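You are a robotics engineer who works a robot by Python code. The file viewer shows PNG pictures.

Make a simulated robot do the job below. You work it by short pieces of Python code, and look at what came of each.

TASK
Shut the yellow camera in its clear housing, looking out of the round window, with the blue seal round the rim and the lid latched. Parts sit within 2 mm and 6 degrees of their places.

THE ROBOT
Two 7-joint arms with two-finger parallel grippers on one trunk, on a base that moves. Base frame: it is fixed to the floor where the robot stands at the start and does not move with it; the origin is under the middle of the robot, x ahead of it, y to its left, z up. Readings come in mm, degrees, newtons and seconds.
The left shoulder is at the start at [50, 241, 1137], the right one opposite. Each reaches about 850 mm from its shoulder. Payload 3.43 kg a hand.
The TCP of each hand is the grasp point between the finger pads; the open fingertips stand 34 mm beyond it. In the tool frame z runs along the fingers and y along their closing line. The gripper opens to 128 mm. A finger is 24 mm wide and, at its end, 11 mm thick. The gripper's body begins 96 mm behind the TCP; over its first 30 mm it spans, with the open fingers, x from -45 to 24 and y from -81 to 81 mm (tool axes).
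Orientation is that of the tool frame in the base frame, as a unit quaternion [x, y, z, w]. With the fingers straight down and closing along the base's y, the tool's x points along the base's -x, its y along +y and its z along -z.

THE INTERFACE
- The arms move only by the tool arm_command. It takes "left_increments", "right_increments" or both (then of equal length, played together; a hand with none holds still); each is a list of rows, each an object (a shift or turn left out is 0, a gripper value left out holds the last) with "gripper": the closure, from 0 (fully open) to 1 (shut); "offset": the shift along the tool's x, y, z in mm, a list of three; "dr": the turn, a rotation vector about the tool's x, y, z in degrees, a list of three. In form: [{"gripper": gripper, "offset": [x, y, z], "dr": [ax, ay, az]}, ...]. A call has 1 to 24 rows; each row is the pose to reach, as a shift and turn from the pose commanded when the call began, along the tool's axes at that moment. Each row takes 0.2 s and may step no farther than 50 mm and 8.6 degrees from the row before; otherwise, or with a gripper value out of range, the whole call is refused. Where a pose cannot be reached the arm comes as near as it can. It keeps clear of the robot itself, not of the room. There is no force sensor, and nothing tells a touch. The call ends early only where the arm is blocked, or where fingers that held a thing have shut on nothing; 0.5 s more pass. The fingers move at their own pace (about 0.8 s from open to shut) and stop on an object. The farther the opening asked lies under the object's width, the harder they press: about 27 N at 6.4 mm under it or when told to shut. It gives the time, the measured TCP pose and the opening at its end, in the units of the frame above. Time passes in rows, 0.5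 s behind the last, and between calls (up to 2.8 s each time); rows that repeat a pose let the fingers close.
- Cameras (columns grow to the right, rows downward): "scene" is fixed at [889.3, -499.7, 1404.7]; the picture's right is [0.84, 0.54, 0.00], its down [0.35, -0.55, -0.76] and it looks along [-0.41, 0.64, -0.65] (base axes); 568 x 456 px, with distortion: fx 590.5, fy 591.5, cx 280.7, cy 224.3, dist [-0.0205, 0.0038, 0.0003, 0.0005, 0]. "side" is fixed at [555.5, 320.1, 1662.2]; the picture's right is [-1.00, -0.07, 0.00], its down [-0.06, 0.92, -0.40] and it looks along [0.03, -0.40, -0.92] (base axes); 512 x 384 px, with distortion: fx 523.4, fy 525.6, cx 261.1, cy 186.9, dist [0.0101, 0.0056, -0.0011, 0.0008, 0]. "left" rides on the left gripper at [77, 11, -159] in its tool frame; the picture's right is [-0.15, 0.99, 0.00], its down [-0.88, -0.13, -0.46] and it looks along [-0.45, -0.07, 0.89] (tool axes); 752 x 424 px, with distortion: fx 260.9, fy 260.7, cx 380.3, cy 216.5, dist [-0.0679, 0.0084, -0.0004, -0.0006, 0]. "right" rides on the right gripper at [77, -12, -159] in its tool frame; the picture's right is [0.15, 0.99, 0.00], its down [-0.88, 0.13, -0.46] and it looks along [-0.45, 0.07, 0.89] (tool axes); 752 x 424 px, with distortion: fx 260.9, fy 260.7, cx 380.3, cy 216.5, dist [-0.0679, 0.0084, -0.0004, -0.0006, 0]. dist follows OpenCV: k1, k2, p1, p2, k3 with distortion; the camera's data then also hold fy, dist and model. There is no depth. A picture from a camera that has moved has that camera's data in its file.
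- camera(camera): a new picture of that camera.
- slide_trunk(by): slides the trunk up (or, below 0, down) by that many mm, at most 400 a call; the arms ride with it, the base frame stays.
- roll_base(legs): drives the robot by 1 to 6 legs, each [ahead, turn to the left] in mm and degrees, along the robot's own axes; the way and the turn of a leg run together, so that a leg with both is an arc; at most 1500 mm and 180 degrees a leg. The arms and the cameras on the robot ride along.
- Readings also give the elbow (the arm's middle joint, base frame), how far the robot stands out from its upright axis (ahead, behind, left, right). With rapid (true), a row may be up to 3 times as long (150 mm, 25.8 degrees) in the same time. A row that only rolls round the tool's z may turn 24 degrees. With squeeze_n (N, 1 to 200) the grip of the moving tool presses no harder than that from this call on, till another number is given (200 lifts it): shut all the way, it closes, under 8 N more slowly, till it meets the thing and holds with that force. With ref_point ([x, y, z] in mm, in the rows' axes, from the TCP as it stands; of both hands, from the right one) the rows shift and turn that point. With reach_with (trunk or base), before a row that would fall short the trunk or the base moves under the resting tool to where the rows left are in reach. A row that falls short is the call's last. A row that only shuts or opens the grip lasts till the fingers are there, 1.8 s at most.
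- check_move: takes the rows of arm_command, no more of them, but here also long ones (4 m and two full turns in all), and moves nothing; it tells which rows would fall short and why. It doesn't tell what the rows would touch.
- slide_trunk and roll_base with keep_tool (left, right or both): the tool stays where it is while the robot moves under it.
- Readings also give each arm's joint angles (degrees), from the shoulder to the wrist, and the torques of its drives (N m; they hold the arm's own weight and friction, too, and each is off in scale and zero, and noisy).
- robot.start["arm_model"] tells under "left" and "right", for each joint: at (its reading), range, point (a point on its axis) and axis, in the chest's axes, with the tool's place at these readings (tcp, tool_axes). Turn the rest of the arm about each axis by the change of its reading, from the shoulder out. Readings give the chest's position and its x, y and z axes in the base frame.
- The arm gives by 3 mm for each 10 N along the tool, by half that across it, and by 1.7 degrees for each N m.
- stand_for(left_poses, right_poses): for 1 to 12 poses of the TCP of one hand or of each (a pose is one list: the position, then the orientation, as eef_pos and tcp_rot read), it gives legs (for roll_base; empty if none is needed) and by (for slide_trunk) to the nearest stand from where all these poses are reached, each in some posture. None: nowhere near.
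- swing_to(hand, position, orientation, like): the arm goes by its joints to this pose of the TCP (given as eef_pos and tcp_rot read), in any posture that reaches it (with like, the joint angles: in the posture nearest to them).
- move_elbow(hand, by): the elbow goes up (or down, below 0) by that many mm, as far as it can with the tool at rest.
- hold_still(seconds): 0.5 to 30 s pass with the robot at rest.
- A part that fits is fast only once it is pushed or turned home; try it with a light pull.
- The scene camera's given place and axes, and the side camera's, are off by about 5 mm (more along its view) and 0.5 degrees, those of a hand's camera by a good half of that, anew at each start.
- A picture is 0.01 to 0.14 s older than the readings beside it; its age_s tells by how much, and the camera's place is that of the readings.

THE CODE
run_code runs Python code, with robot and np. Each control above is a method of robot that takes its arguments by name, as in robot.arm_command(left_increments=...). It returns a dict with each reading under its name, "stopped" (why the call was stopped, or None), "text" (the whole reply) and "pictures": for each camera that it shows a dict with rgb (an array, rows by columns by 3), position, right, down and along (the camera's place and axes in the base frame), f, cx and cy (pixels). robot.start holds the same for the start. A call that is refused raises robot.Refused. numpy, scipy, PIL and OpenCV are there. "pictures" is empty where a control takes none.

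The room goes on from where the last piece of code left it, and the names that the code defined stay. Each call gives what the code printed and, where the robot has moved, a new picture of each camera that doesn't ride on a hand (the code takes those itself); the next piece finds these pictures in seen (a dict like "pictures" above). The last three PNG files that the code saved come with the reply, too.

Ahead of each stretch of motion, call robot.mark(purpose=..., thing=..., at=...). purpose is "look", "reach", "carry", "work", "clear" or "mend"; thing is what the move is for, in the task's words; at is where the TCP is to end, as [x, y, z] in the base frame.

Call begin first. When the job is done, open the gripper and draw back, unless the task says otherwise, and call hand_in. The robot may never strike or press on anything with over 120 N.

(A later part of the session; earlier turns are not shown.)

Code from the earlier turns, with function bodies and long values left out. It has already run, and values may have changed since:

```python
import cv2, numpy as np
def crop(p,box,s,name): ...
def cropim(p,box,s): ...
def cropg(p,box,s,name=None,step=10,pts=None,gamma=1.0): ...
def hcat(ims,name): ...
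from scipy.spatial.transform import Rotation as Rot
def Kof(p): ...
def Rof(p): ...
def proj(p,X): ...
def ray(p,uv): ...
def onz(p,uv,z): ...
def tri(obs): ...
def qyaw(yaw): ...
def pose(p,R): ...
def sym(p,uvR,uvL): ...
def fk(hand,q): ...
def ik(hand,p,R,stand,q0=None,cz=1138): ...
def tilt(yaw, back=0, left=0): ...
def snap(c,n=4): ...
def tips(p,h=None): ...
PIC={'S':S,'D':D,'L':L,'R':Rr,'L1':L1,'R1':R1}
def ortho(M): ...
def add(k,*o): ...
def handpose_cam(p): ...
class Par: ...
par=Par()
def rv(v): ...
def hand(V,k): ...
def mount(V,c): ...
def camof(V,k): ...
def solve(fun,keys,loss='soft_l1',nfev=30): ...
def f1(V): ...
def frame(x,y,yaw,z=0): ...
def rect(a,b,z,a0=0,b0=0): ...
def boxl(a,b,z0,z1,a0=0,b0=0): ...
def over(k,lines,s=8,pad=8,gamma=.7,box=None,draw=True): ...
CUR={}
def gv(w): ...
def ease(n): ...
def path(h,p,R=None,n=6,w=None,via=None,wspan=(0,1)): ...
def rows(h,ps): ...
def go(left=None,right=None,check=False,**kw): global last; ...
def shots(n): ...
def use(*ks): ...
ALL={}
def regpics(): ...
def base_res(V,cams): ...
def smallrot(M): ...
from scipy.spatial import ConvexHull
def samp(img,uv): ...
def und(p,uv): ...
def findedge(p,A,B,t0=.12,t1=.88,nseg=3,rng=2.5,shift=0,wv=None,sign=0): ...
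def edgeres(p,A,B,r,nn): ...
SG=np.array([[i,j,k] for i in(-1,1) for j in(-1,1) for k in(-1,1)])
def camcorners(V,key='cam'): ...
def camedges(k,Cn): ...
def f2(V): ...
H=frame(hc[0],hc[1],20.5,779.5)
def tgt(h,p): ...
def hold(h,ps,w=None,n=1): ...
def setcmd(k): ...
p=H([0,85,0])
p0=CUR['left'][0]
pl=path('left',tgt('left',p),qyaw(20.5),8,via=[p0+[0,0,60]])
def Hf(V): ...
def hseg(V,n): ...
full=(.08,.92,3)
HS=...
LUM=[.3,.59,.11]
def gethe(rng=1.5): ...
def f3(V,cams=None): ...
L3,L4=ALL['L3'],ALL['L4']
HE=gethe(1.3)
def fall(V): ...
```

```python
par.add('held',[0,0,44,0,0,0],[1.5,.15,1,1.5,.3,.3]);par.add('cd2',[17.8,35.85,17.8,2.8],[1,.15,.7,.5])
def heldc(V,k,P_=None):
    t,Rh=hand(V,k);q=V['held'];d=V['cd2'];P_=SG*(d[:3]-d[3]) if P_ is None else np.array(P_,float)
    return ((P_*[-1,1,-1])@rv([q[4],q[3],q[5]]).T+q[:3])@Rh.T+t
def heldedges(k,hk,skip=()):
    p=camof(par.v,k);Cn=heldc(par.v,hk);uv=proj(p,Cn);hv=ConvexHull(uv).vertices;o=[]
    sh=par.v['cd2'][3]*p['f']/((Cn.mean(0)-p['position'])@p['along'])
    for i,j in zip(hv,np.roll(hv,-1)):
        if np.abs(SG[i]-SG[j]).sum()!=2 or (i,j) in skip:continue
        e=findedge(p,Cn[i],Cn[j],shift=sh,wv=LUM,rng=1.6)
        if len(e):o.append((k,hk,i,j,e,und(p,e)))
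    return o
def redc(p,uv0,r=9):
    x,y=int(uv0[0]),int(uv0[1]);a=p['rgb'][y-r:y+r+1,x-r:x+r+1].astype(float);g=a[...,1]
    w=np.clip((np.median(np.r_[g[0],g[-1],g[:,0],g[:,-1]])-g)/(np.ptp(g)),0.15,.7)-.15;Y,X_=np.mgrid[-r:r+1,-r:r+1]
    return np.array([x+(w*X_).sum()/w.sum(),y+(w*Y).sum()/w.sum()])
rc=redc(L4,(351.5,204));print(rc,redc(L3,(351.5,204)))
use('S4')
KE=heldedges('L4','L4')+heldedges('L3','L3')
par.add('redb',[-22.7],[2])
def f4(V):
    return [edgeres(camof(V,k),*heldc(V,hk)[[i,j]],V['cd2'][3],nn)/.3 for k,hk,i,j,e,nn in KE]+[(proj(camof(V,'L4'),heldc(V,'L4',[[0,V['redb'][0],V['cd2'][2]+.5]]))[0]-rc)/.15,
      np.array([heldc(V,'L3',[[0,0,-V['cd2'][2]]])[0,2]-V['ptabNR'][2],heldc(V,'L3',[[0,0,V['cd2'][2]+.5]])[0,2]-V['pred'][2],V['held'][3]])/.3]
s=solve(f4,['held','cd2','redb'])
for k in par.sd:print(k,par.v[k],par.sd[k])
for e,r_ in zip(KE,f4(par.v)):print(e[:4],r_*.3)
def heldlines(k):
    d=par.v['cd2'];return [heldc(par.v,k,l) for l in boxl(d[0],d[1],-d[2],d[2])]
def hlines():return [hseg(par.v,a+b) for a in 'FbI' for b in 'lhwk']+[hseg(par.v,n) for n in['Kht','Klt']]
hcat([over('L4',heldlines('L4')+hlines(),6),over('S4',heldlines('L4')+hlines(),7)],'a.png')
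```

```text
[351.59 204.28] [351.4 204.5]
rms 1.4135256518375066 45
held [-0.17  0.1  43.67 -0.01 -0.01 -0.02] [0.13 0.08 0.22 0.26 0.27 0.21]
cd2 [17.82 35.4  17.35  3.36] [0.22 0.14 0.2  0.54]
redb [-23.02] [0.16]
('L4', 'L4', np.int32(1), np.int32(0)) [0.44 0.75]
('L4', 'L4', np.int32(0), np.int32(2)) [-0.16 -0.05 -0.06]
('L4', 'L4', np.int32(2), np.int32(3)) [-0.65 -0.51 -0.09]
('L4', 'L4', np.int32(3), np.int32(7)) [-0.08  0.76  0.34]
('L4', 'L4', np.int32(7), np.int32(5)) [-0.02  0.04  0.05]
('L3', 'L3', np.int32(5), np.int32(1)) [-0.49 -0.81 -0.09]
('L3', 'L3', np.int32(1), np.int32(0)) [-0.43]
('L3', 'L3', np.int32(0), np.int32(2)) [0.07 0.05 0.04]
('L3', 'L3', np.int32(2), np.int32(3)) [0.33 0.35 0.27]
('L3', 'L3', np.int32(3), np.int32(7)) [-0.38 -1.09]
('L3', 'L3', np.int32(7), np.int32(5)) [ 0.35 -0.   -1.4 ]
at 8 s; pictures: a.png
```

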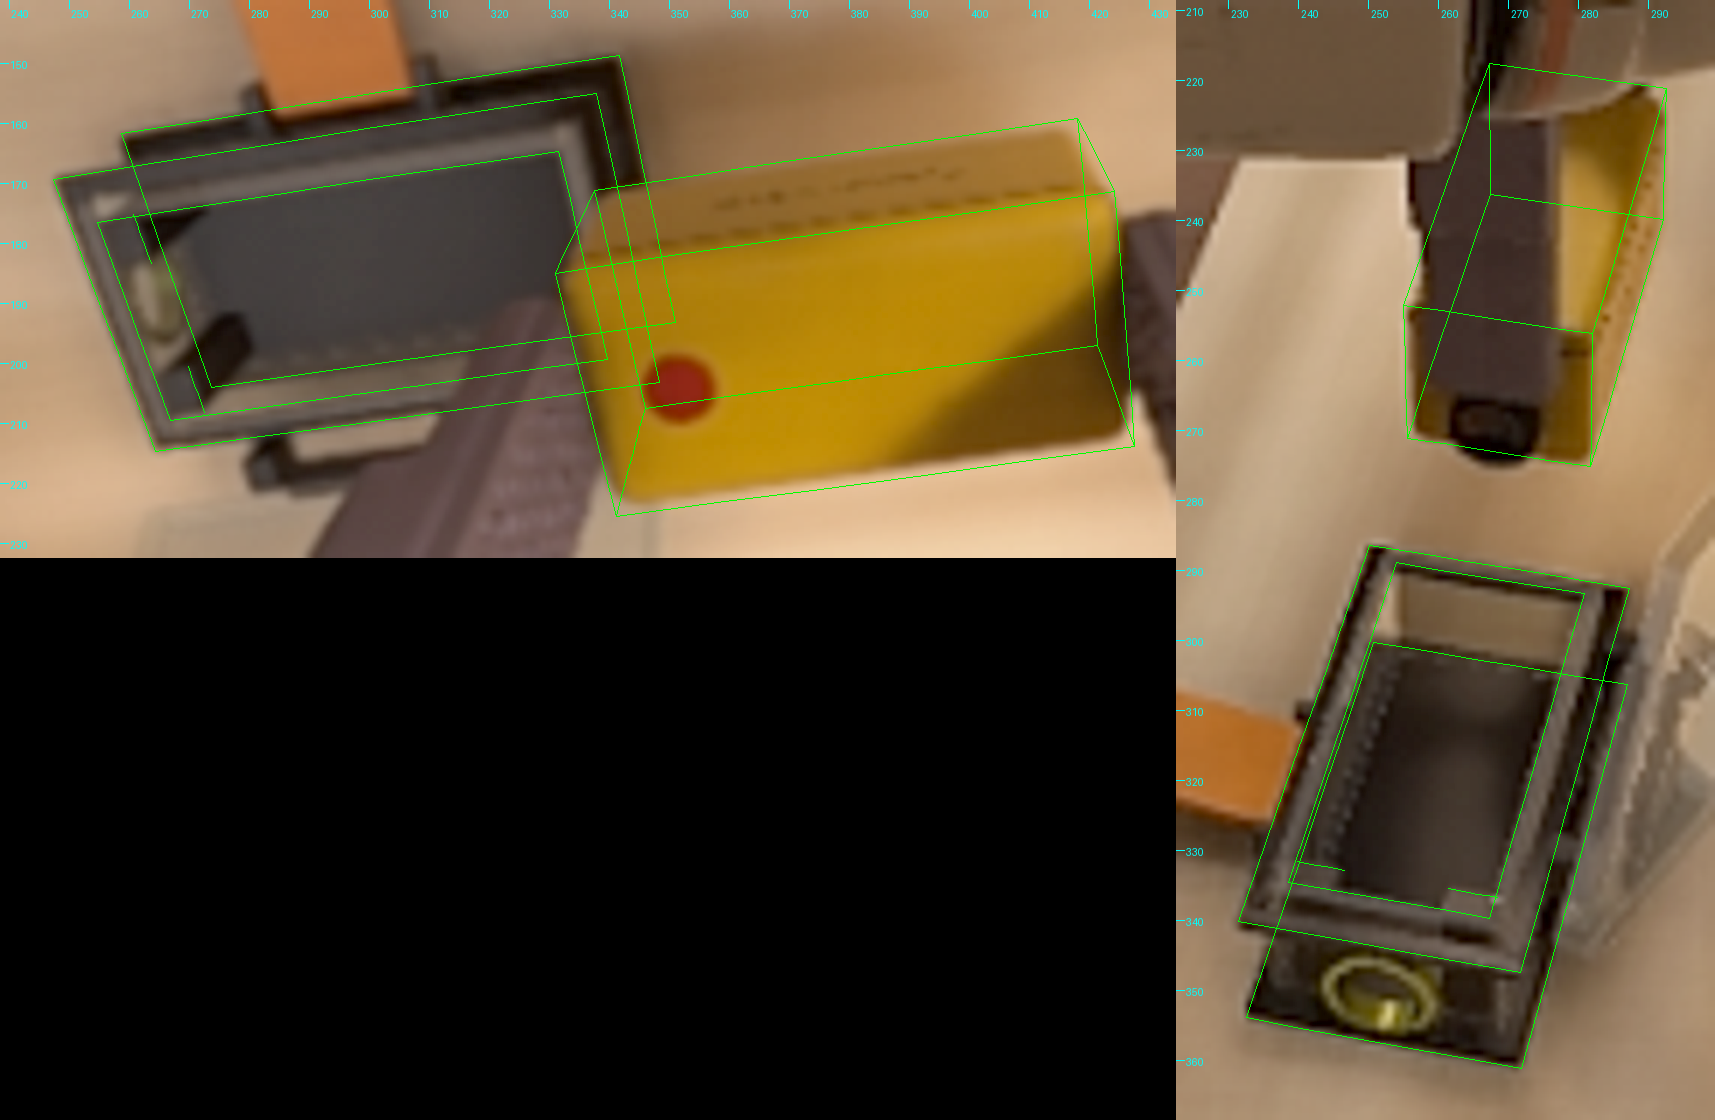

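```python
H=Hf(par.v);hyaw=par.v['hp'][2];TZ=par.v['ptabNR'][2]
def Hinv(P_,V=None):
    V=V or par.v;return Rot.from_euler('z',V['hp'][2],degrees=True).inv().apply(np.array(P_,float)-[V['hp'][0],V['hp'][1],V['ptabNR'][2]])
print((Rot.from_matrix(hand(par.v,'L4')[1])*qyaw(hyaw).inv()).as_rotvec(degrees=True))
p=H([-0.17,3.0,32.2+61+4])-[.6,-.7,.8]
pl=path('left',p,qyaw(20.45),5,via=[p+[0,0,19]])
go(pl)
shots(5);use('L5','S5');setcmd('L5')
hcat([over('L5',heldlines('L5')+hlines(),8,pad=14,draw=False),over('S5',heldlines('L5')+hlines(),9)],'a.png')
over('L5',heldlines('L5')+hlines(),10,pad=14).save('b.png')
```

```text
[-0.11  0.07  0.31]
stopped: None t 9.8 chest [206.9, 10.5, 1136.9]
left aim [598.71 -86.39 876.83] read [599.1, -86.4, 876.3] rot err [-0.21 -0.15  0.06] w 71.6 
  q [88.8, -11.0, -93.4, 77.3, -90.7, 86.5, -77.1] tau [8.31, -0.35, 5.39, 0.82, 0.05, 0.0, 0.06]
left by cam [600.53 -86.22 876.66] [-0.11 -0.29 -0.11]
right by cam [804.53 -34.7  861.56] [ 0.03 -0.03 -0.06]
at 10 s; pictures: scene, side, h.png, a.png, b.png
```

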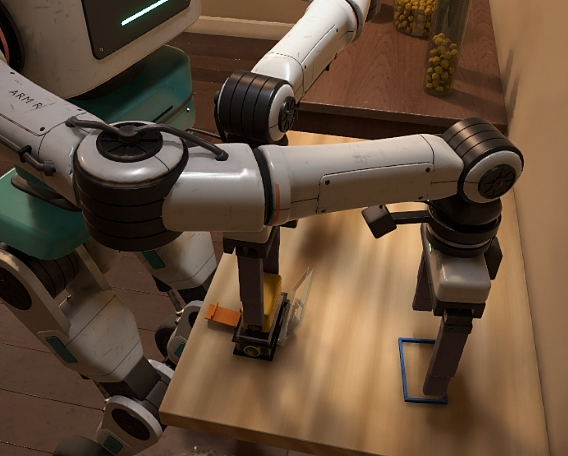

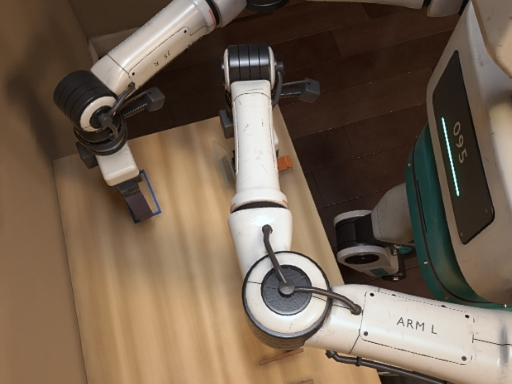

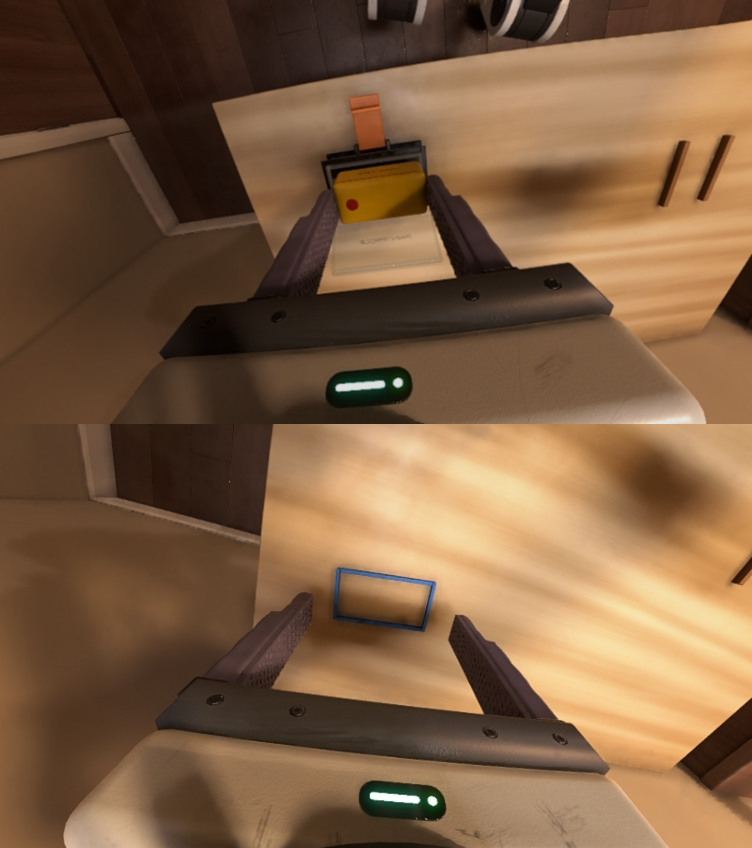

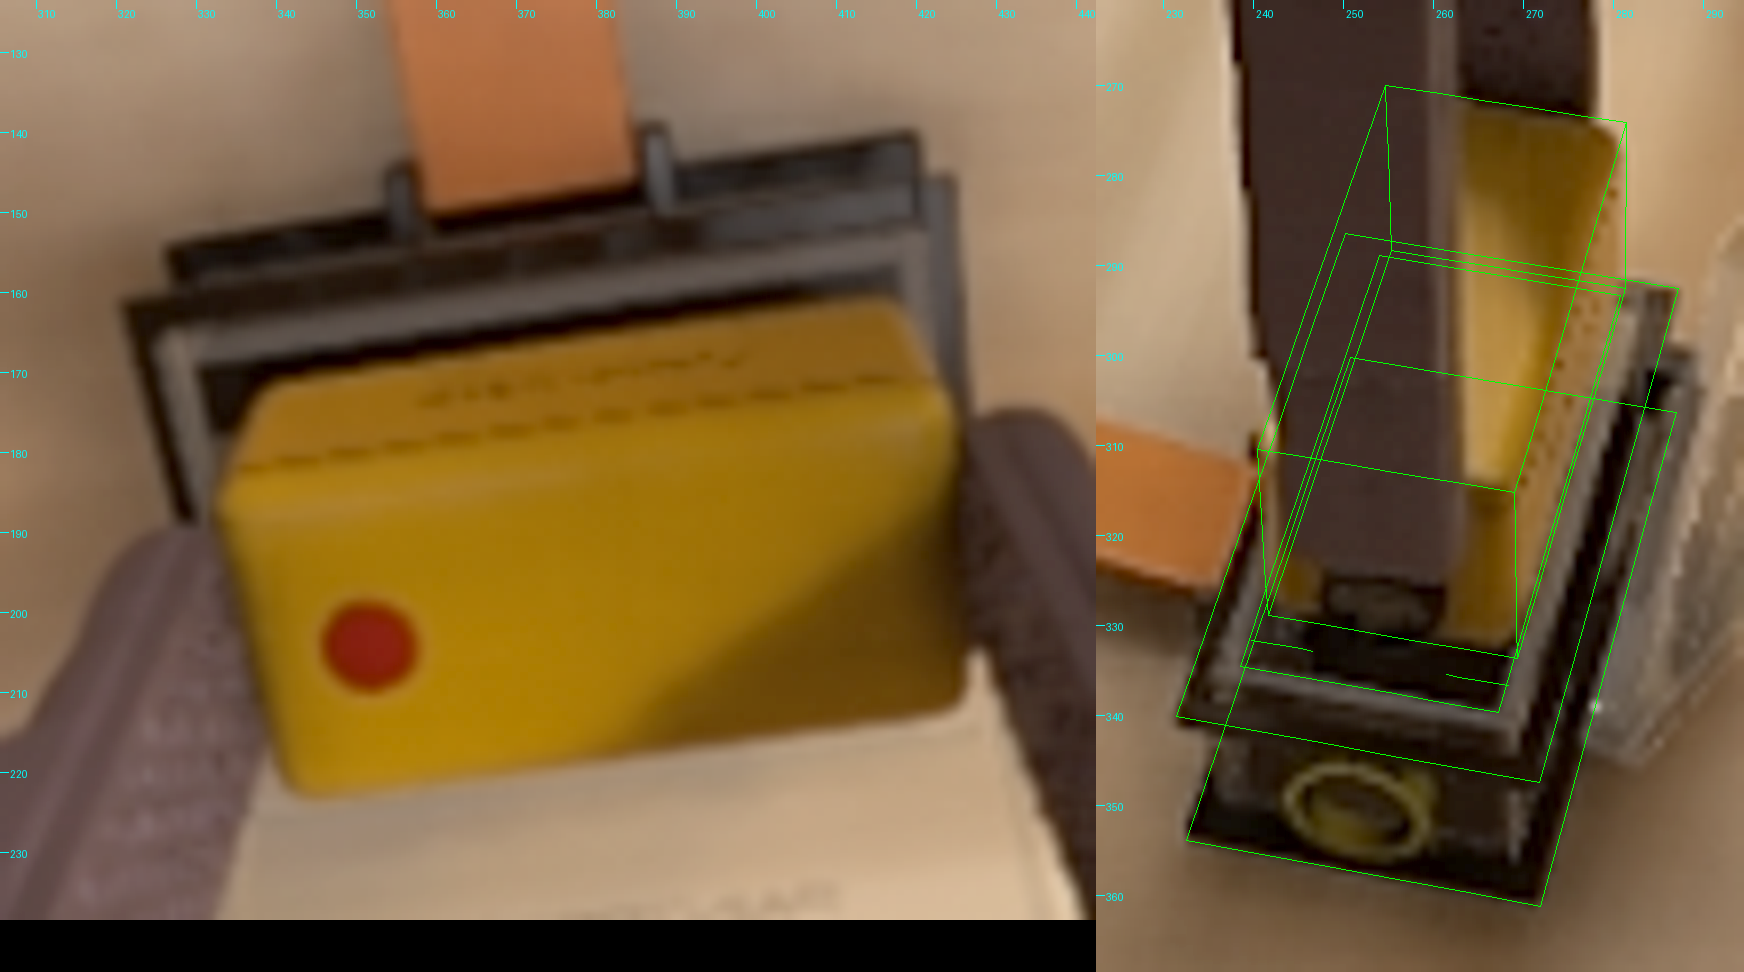

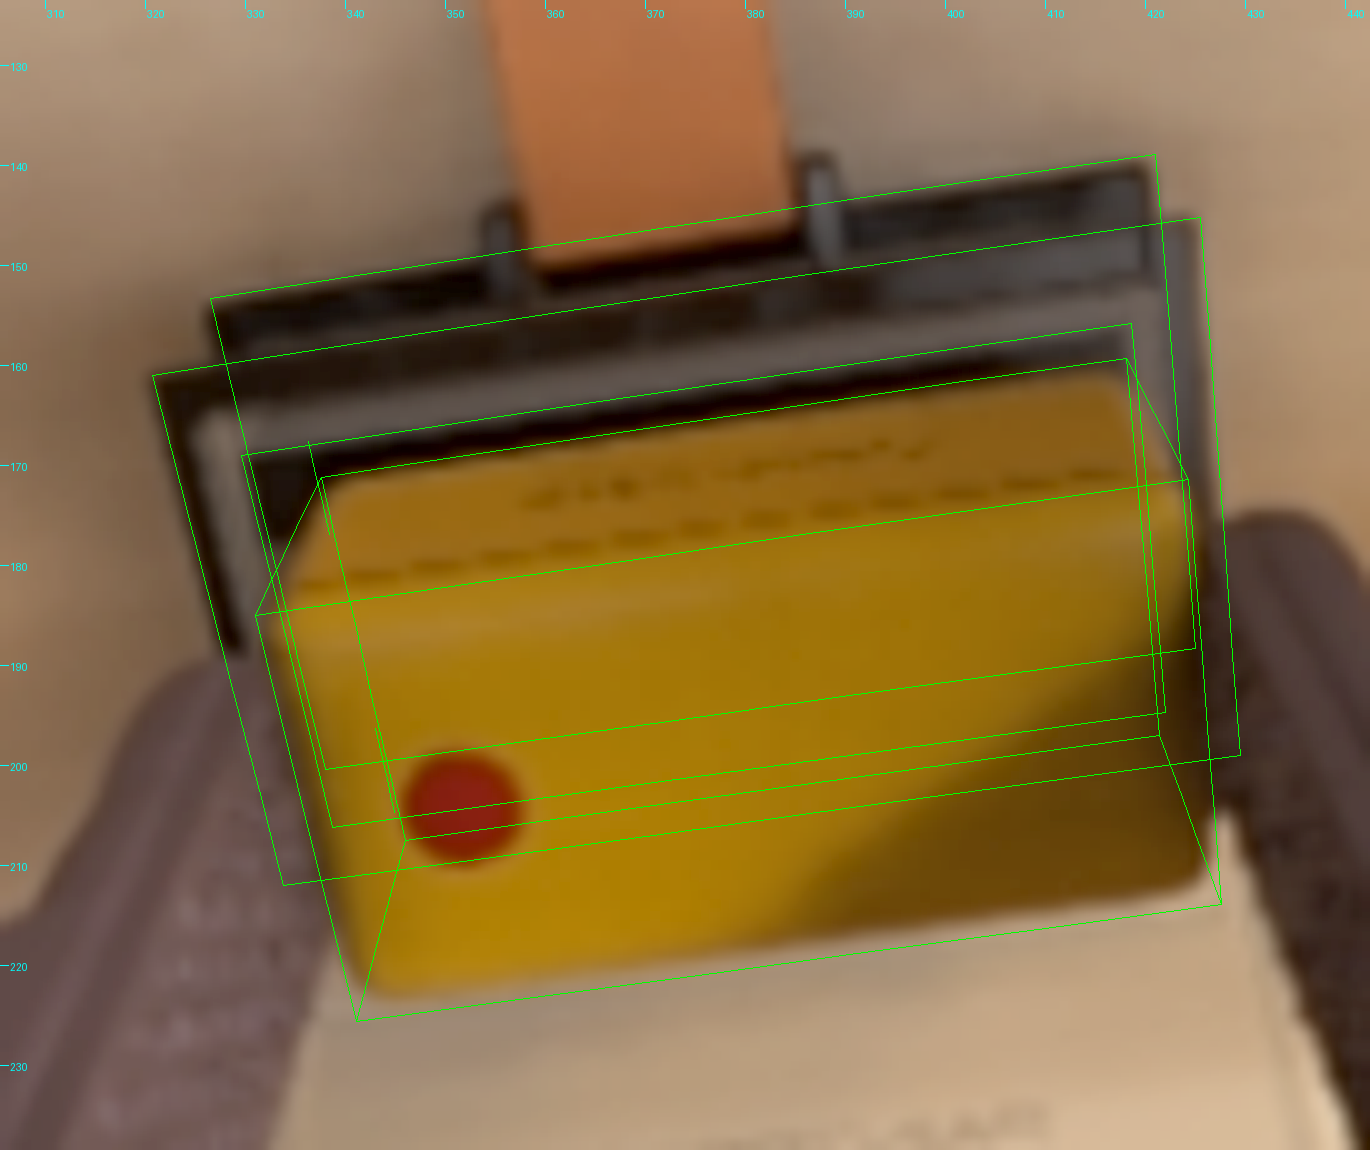

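```python
L5=ALL['L5']
HS['L5']=[('bl',.03,.25,1),('bl',.72,.97,2),('Fw',.05,.45,2),('Fk',.04,.4,2),('Il',.1,.9,3),('Ol',.05,.7,2),('Iw',.05,.22,1),('Ow',.08,.45,1),('bk',.015,.09,1),('bw',.015,.1,1)]
HE=gethe(1.5)
def fb(V):
    cams={k:camof(V,k) for k in PIC};return base_res(V,cams)+f3(V,cams)
s=solve(fb,['hL5']);HE=gethe(1.3)
s=solve(fall,[k for k in par.v if k not in('cam','camdim','held','cd2','redb')],nfev=5)
print('; '.join('%s %s %s'%(e[0],e[1],r_*.25) for e,r_ in zip(HE,f3(par.v)) if e[0]=='L5'))
s=solve(f4,['held','cd2','redb']);print(par.v['held'],par.v['cd2'])
d=par.v['cd2'];b=Hinv(heldc(par.v,'L5',rect(d[0],35.8,-d[2])[:4]));print(b,b.mean(0));print(par.v['hr'],par.v['hb'],par.v['hp'],par.v['ptabNR'])
print(hand(par.v,'L5')[0],CUR['left'][0],Hinv(hand(par.v,'L5')[0]),(qyaw(par.v['hp'][2]).inv()*Rot.from_matrix(hand(par.v,'L5')[1])).as_rotvec(degrees=True))
hcat([over('S5',heldlines('L5')+hlines(),11,gamma=.5),over('S5',heldlines('L5')+hlines(),11,gamma=.5,draw=False)],'a.png')
```

```text
rms 0.7288092995032527 311
rms 0.621462589422115 727
L5 bl [-0.03]; L5 bl [0.06 0.03]; L5 Fw [0.02 0.06]; L5 Fk [0.04 0.01]; L5 Il [-0.03 -0.02 -0.1 ]; L5 Ol [0.1  0.18]; L5 Iw [0.1]; L5 Ow [0.05]; L5 bk [0.01]; L5 bw [-0.52]
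rms 1.4137368126517127 45
[-0.18  0.1  43.67 -0.01 -0.02 -0.01] [17.83 35.4  17.35  3.36]
[[-16.55 -32.28  35.38]
 [ 19.1  -32.19  35.47]
 [ 18.93  39.41  35.34]
 [-16.73  39.32  35.25]] [ 1.19  3.57 35.36]
[22.04 42.99  3.62 31.98] [-33.7    9.63  30.67] [600.37 -89.93  20.33] [ 565.47 -254.45  780.33]
[599.94 -86.25 876.71] [598.71 -86.39 876.83] [ 0.87  3.59 96.37] [ 0.12 -0.13 -0.13]
at 10 s; pictures: a.png
```

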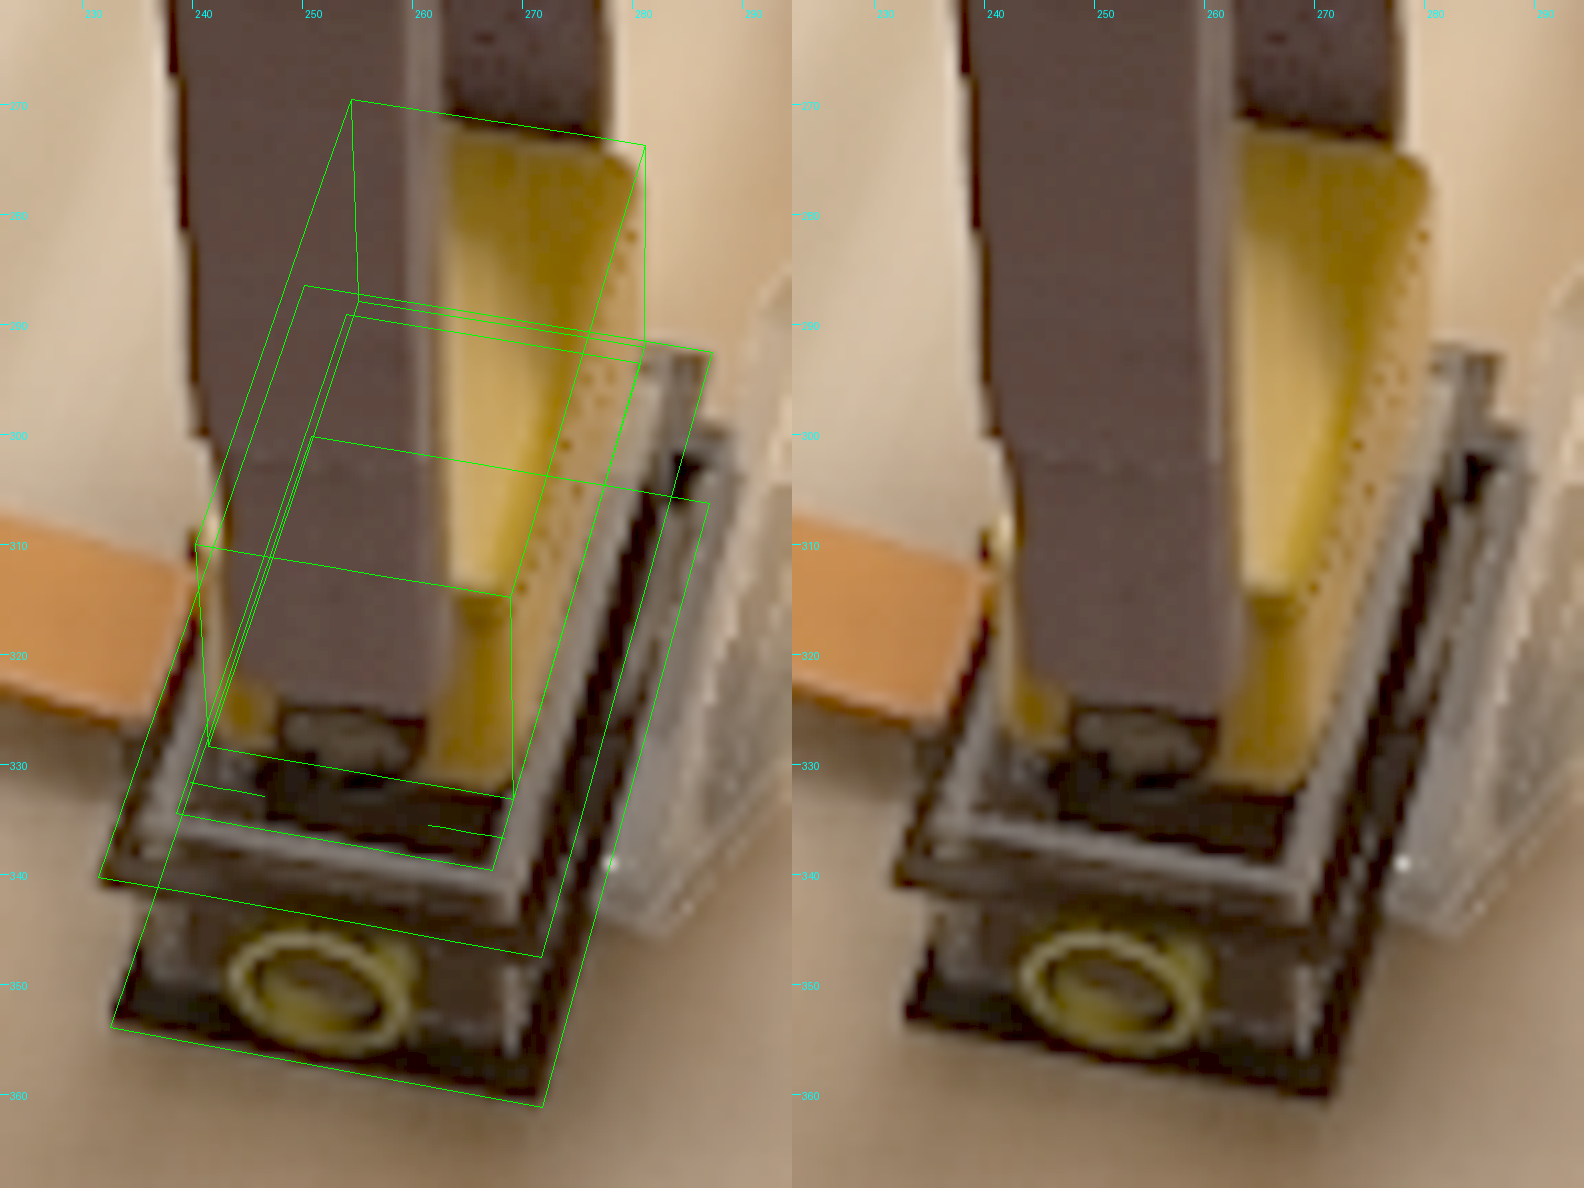

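```python
H=Hf(par.v);hyaw=par.v['hp'][2];TZ=par.v['ptabNR'][2]
def Hd(v):return Rot.from_euler('z',hyaw,degrees=True).apply(v)
def rel(h,ds,w=None):return [(CUR[h][0]+Hd(d),CUR[h][1],w) for d in ds]
go(rel('left',[[-1.1,-.5,-1],[-1.1,-.5,-3.5],[-1.1,-.5,-7.5]]))
shots(6);use('L6','S6');setcmd('L6')
HS['L6']=[('bl',.03,.25,1),('bl',.72,.97,2),('Fw',.05,.45,2),('Fk',.04,.4,2),('Ol',.05,.7,2),('Iw',.05,.22,1),('Ow',.08,.45,1),('bk',.015,.09,1)]
def loc(k):
    global HE
    HE=gethe(2);solve(fb,['h'+k]);HE=gethe(1.3);solve(fb,['h'+k]);t,Rh=hand(par.v,k)
    print(k,'tcp in housing',Hinv(t),(Rot.from_matrix(Rh)*qyaw(hyaw).inv()).as_rotvec(degrees=True),'true-cmd',t-PIC[k]['cmd'][0])
    print('; '.join('%s %s'%(e[1],r_*.25) for e,r_ in zip(HE,f3(par.v)) if e[0]==k))
loc('L6');print(redc(ALL['L6'],(351.5,204)),rc)
print(Hinv(heldc(par.v,'L6',[[0,0,-d[2]]])))
hcat([over('L6',heldlines('L6')+hlines(),8,pad=14,draw=False),over('S6',heldlines('L6')+hlines(),9,draw=False,gamma=.5)],'a.png')
```

```text
stopped: None t 10.8 chest [206.9, 10.5, 1136.9]
left aim [597.85 -87.24 869.33] read [599.0, -87.4, 868.6] rot err [-0.21 -0.15  0.06] w 71.6 
  q [88.1, -11.2, -94.1, 77.2, -91.3, 85.8, -77.0] tau [8.51, -0.27, 5.12, 0.01, 0.04, -0.02, -0.02]
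left by cam [598.29 -86.42 869.29] [-0.17 -0.32  0.02]
right by cam [804.53 -34.89 861.46] [ 0.04 -0.02 -0.08]
rms 0.690775608673982 333
rms 0.6911148254749506 335
L6 tcp in housing [-0.4   3.17 88.87] [-0.1  -0.17  0.16] true-cmd [ 1.04  0.15 -0.13]
bl [-0.1]; bl [0.04 0.13]; Fw [-0.09 -0.05]; Fk [ 0.04 -0.01]; Ol [ 0.14 -0.05]; Iw [0.08]; Ow [0.]; bk [0.01]
[351.65 204.29] [351.59 204.28]
[[-0.08  3.1  27.86]]
at 11 s; pictures: scene, side, h.png, a.png
```

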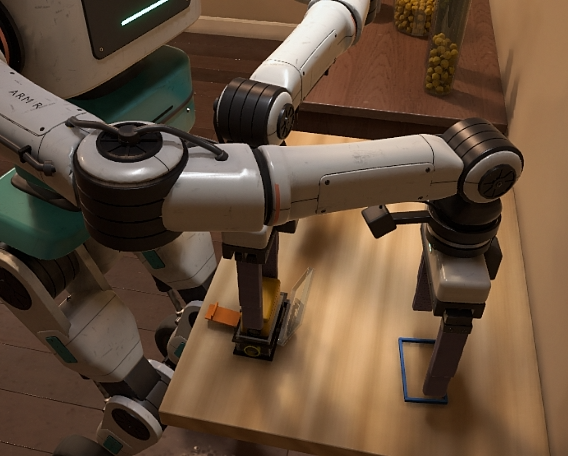

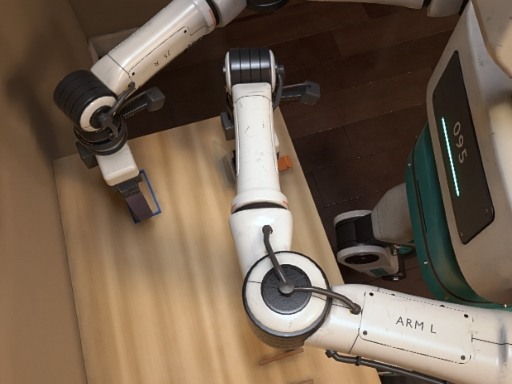

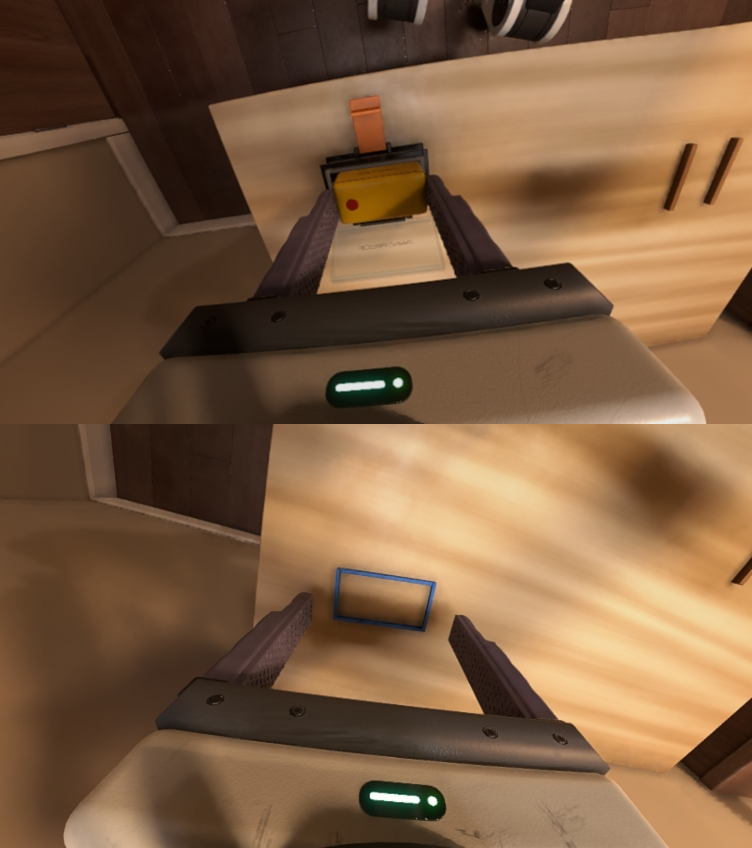

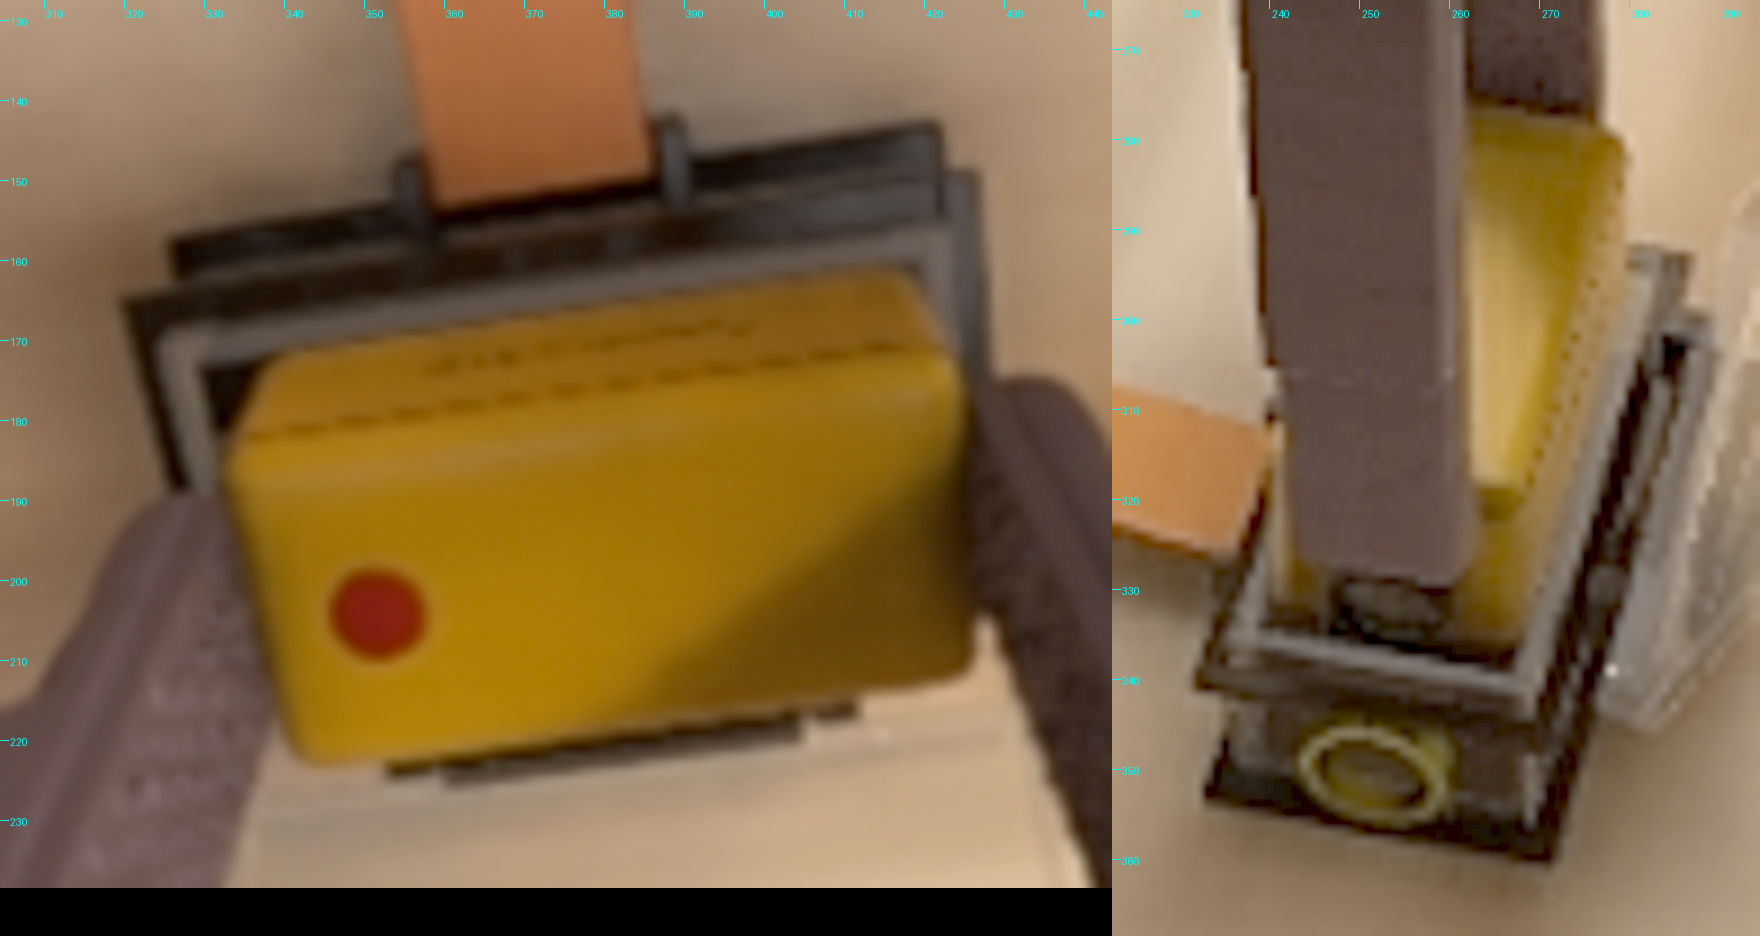

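```python
go(rel('left',[[0,0,-6],[0.05,-.05,-13],[.1,-.05,-19],[.1,-.05,-22.3]]))
shots(7);use('L7','S7');setcmd('L7')
HS['L7']=[('bl',.03,.25,1),('bl',.72,.97,2),('Fw',.03,.22,1),('Fk',.03,.22,1),('bk',.015,.1,1),('bw',.015,.1,1)]
loc('L7');print(redc(ALL['L7'],(351.5,204)),rc)
print(Hinv(heldc(par.v,'L7',[[0,0,-d[2]]])))
hcat([over('L7',heldlines('L7')+hlines(),8,pad=14,draw=False),over('S7',heldlines('L7')+hlines(),9,draw=False,gamma=.5)],'a.png')
```

```text
stopped: None t 12.0 chest [206.7, 10.5, 1137.0]
left aim [597.96 -87.26 847.03] read [598.8, -86.3, 848.1] rot err [-0.09 -0.13  0.06] w 71.6 
  q [86.1, -11.6, -95.9, 76.3, -92.7, 84.1, -77.3] tau [7.8, -1.14, 4.57, 0.53, 0.05, -0.04, 0.02]
left by cam [598.89 -86.35 849.24] [-0.03 -0.19  0.1 ]
right by cam [804.47 -34.79 861.67] [ 0.04 -0.04 -0.07]
rms 0.6891645397176674 352
rms 0.6943103673255168 354
L7 tcp in housing [-0.33  3.2  67.17] [-0.04 -0.13  0.17] true-cmd [0.98 0.22 0.47]
bl [-0.03]; bl [0.01 0.13]; Fw [0.25]; Fk [-0.07]; bk [0.2]; bw [-0.43]
[351.64 204.27] [351.59 204.28]
[[-0.03  3.21  6.16]]
at 12 s; pictures: scene, side, h.png, a.png
```

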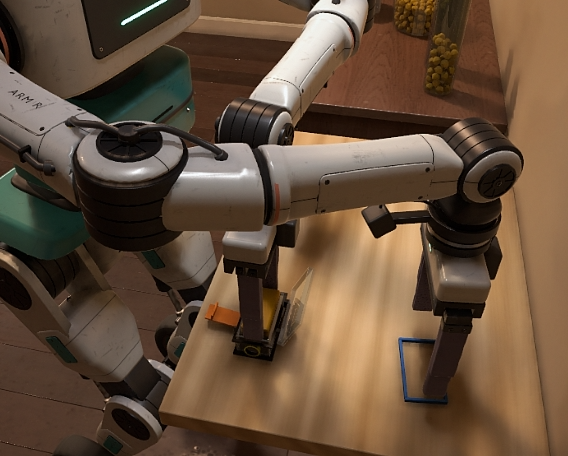

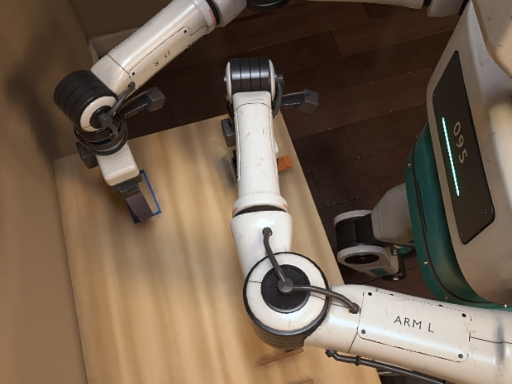

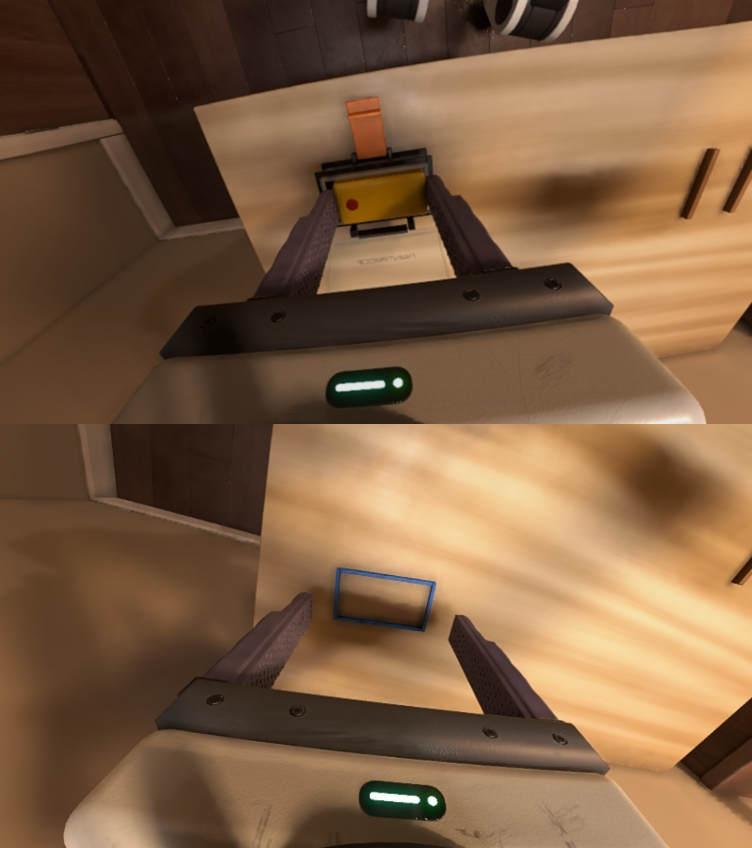

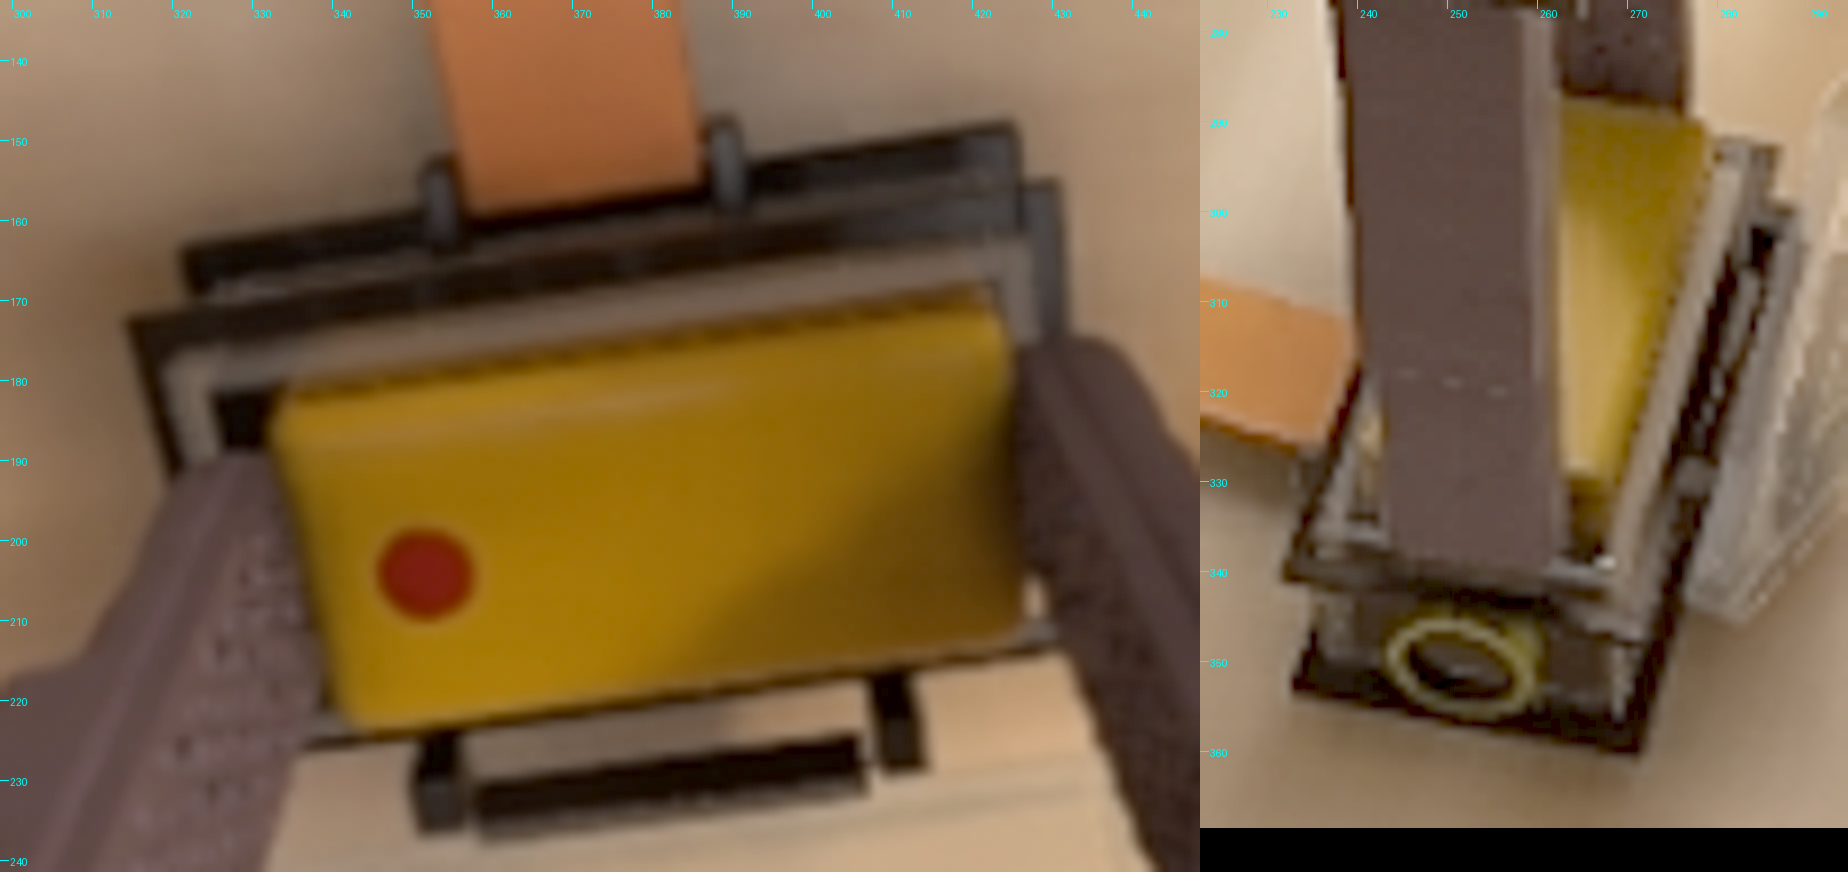

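```python
robot.mark(purpose='clear',thing='yellow camera',at=[560,140,900])
go(hold('left',[],84))
shots(8);use('L8','S8');setcmd('L8')
HS['L8']=HS['L7'];loc('L8')
r8=redc(ALL['L8'],(351.5,203));print(r8,rc)
for z in(41.4,40,39,38,37):print(z,Hinv(onz(camof(par.v,'L8'),r8,TZ+z)),Hinv(onz(camof(par.v,'L7'),rc,TZ+z)))
hcat([over('L8',heldlines('L7')+hlines(),8,pad=14,draw=False),over('S8',heldlines('L7')+hlines(),9,draw=False,gamma=.5)],'a.png')
```

```text
stopped: None t 12.8 chest [206.7, 10.6, 1136.9]
left aim [597.96 -87.26 847.03] read [598.8, -86.4, 848.0] rot err [-0.21 -0.15  0.06] w 83.7 
  q [86.1, -11.5, -95.9, 76.4, -92.7, 84.0, -77.3] tau [7.94, -0.48, 4.53, 0.83, -0.02, -0.02, 0.08]
left by cam [599.72 -86.42 848.96] [-0.12 -0.3  -0.  ]
right by cam [804.45 -34.7  861.46] [ 0.04 -0.03 -0.07]
rms 0.6880948180126804 371
rms 0.6934292723400857 373
L8 tcp in housing [-0.49  3.13 67.09] [-0.1  -0.15  0.16] true-cmd [0.85 0.1  0.39]
bl [0.02]; bl [-0.07  0.05]; Fw [0.28]; Fk [-0.08]; bk [0.16]; bw [-0.39]
[352.17 203.31] [351.59 204.28]
41.4 [ -0.92 -19.25  41.4 ] [  0.03 -19.78  41.4 ]
40 [ -0.31 -19.51  40.  ] [  0.64 -20.04  40.  ]
39 [  0.12 -19.69  39.  ] [  1.07 -20.22  39.  ]
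38 [  0.55 -19.88  38.  ] [  1.51 -20.41  38.  ]
37 [  0.98 -20.06  37.  ] [  1.95 -20.59  37.  ]
at 13 s; pictures: scene, side, h.png, a.png
```

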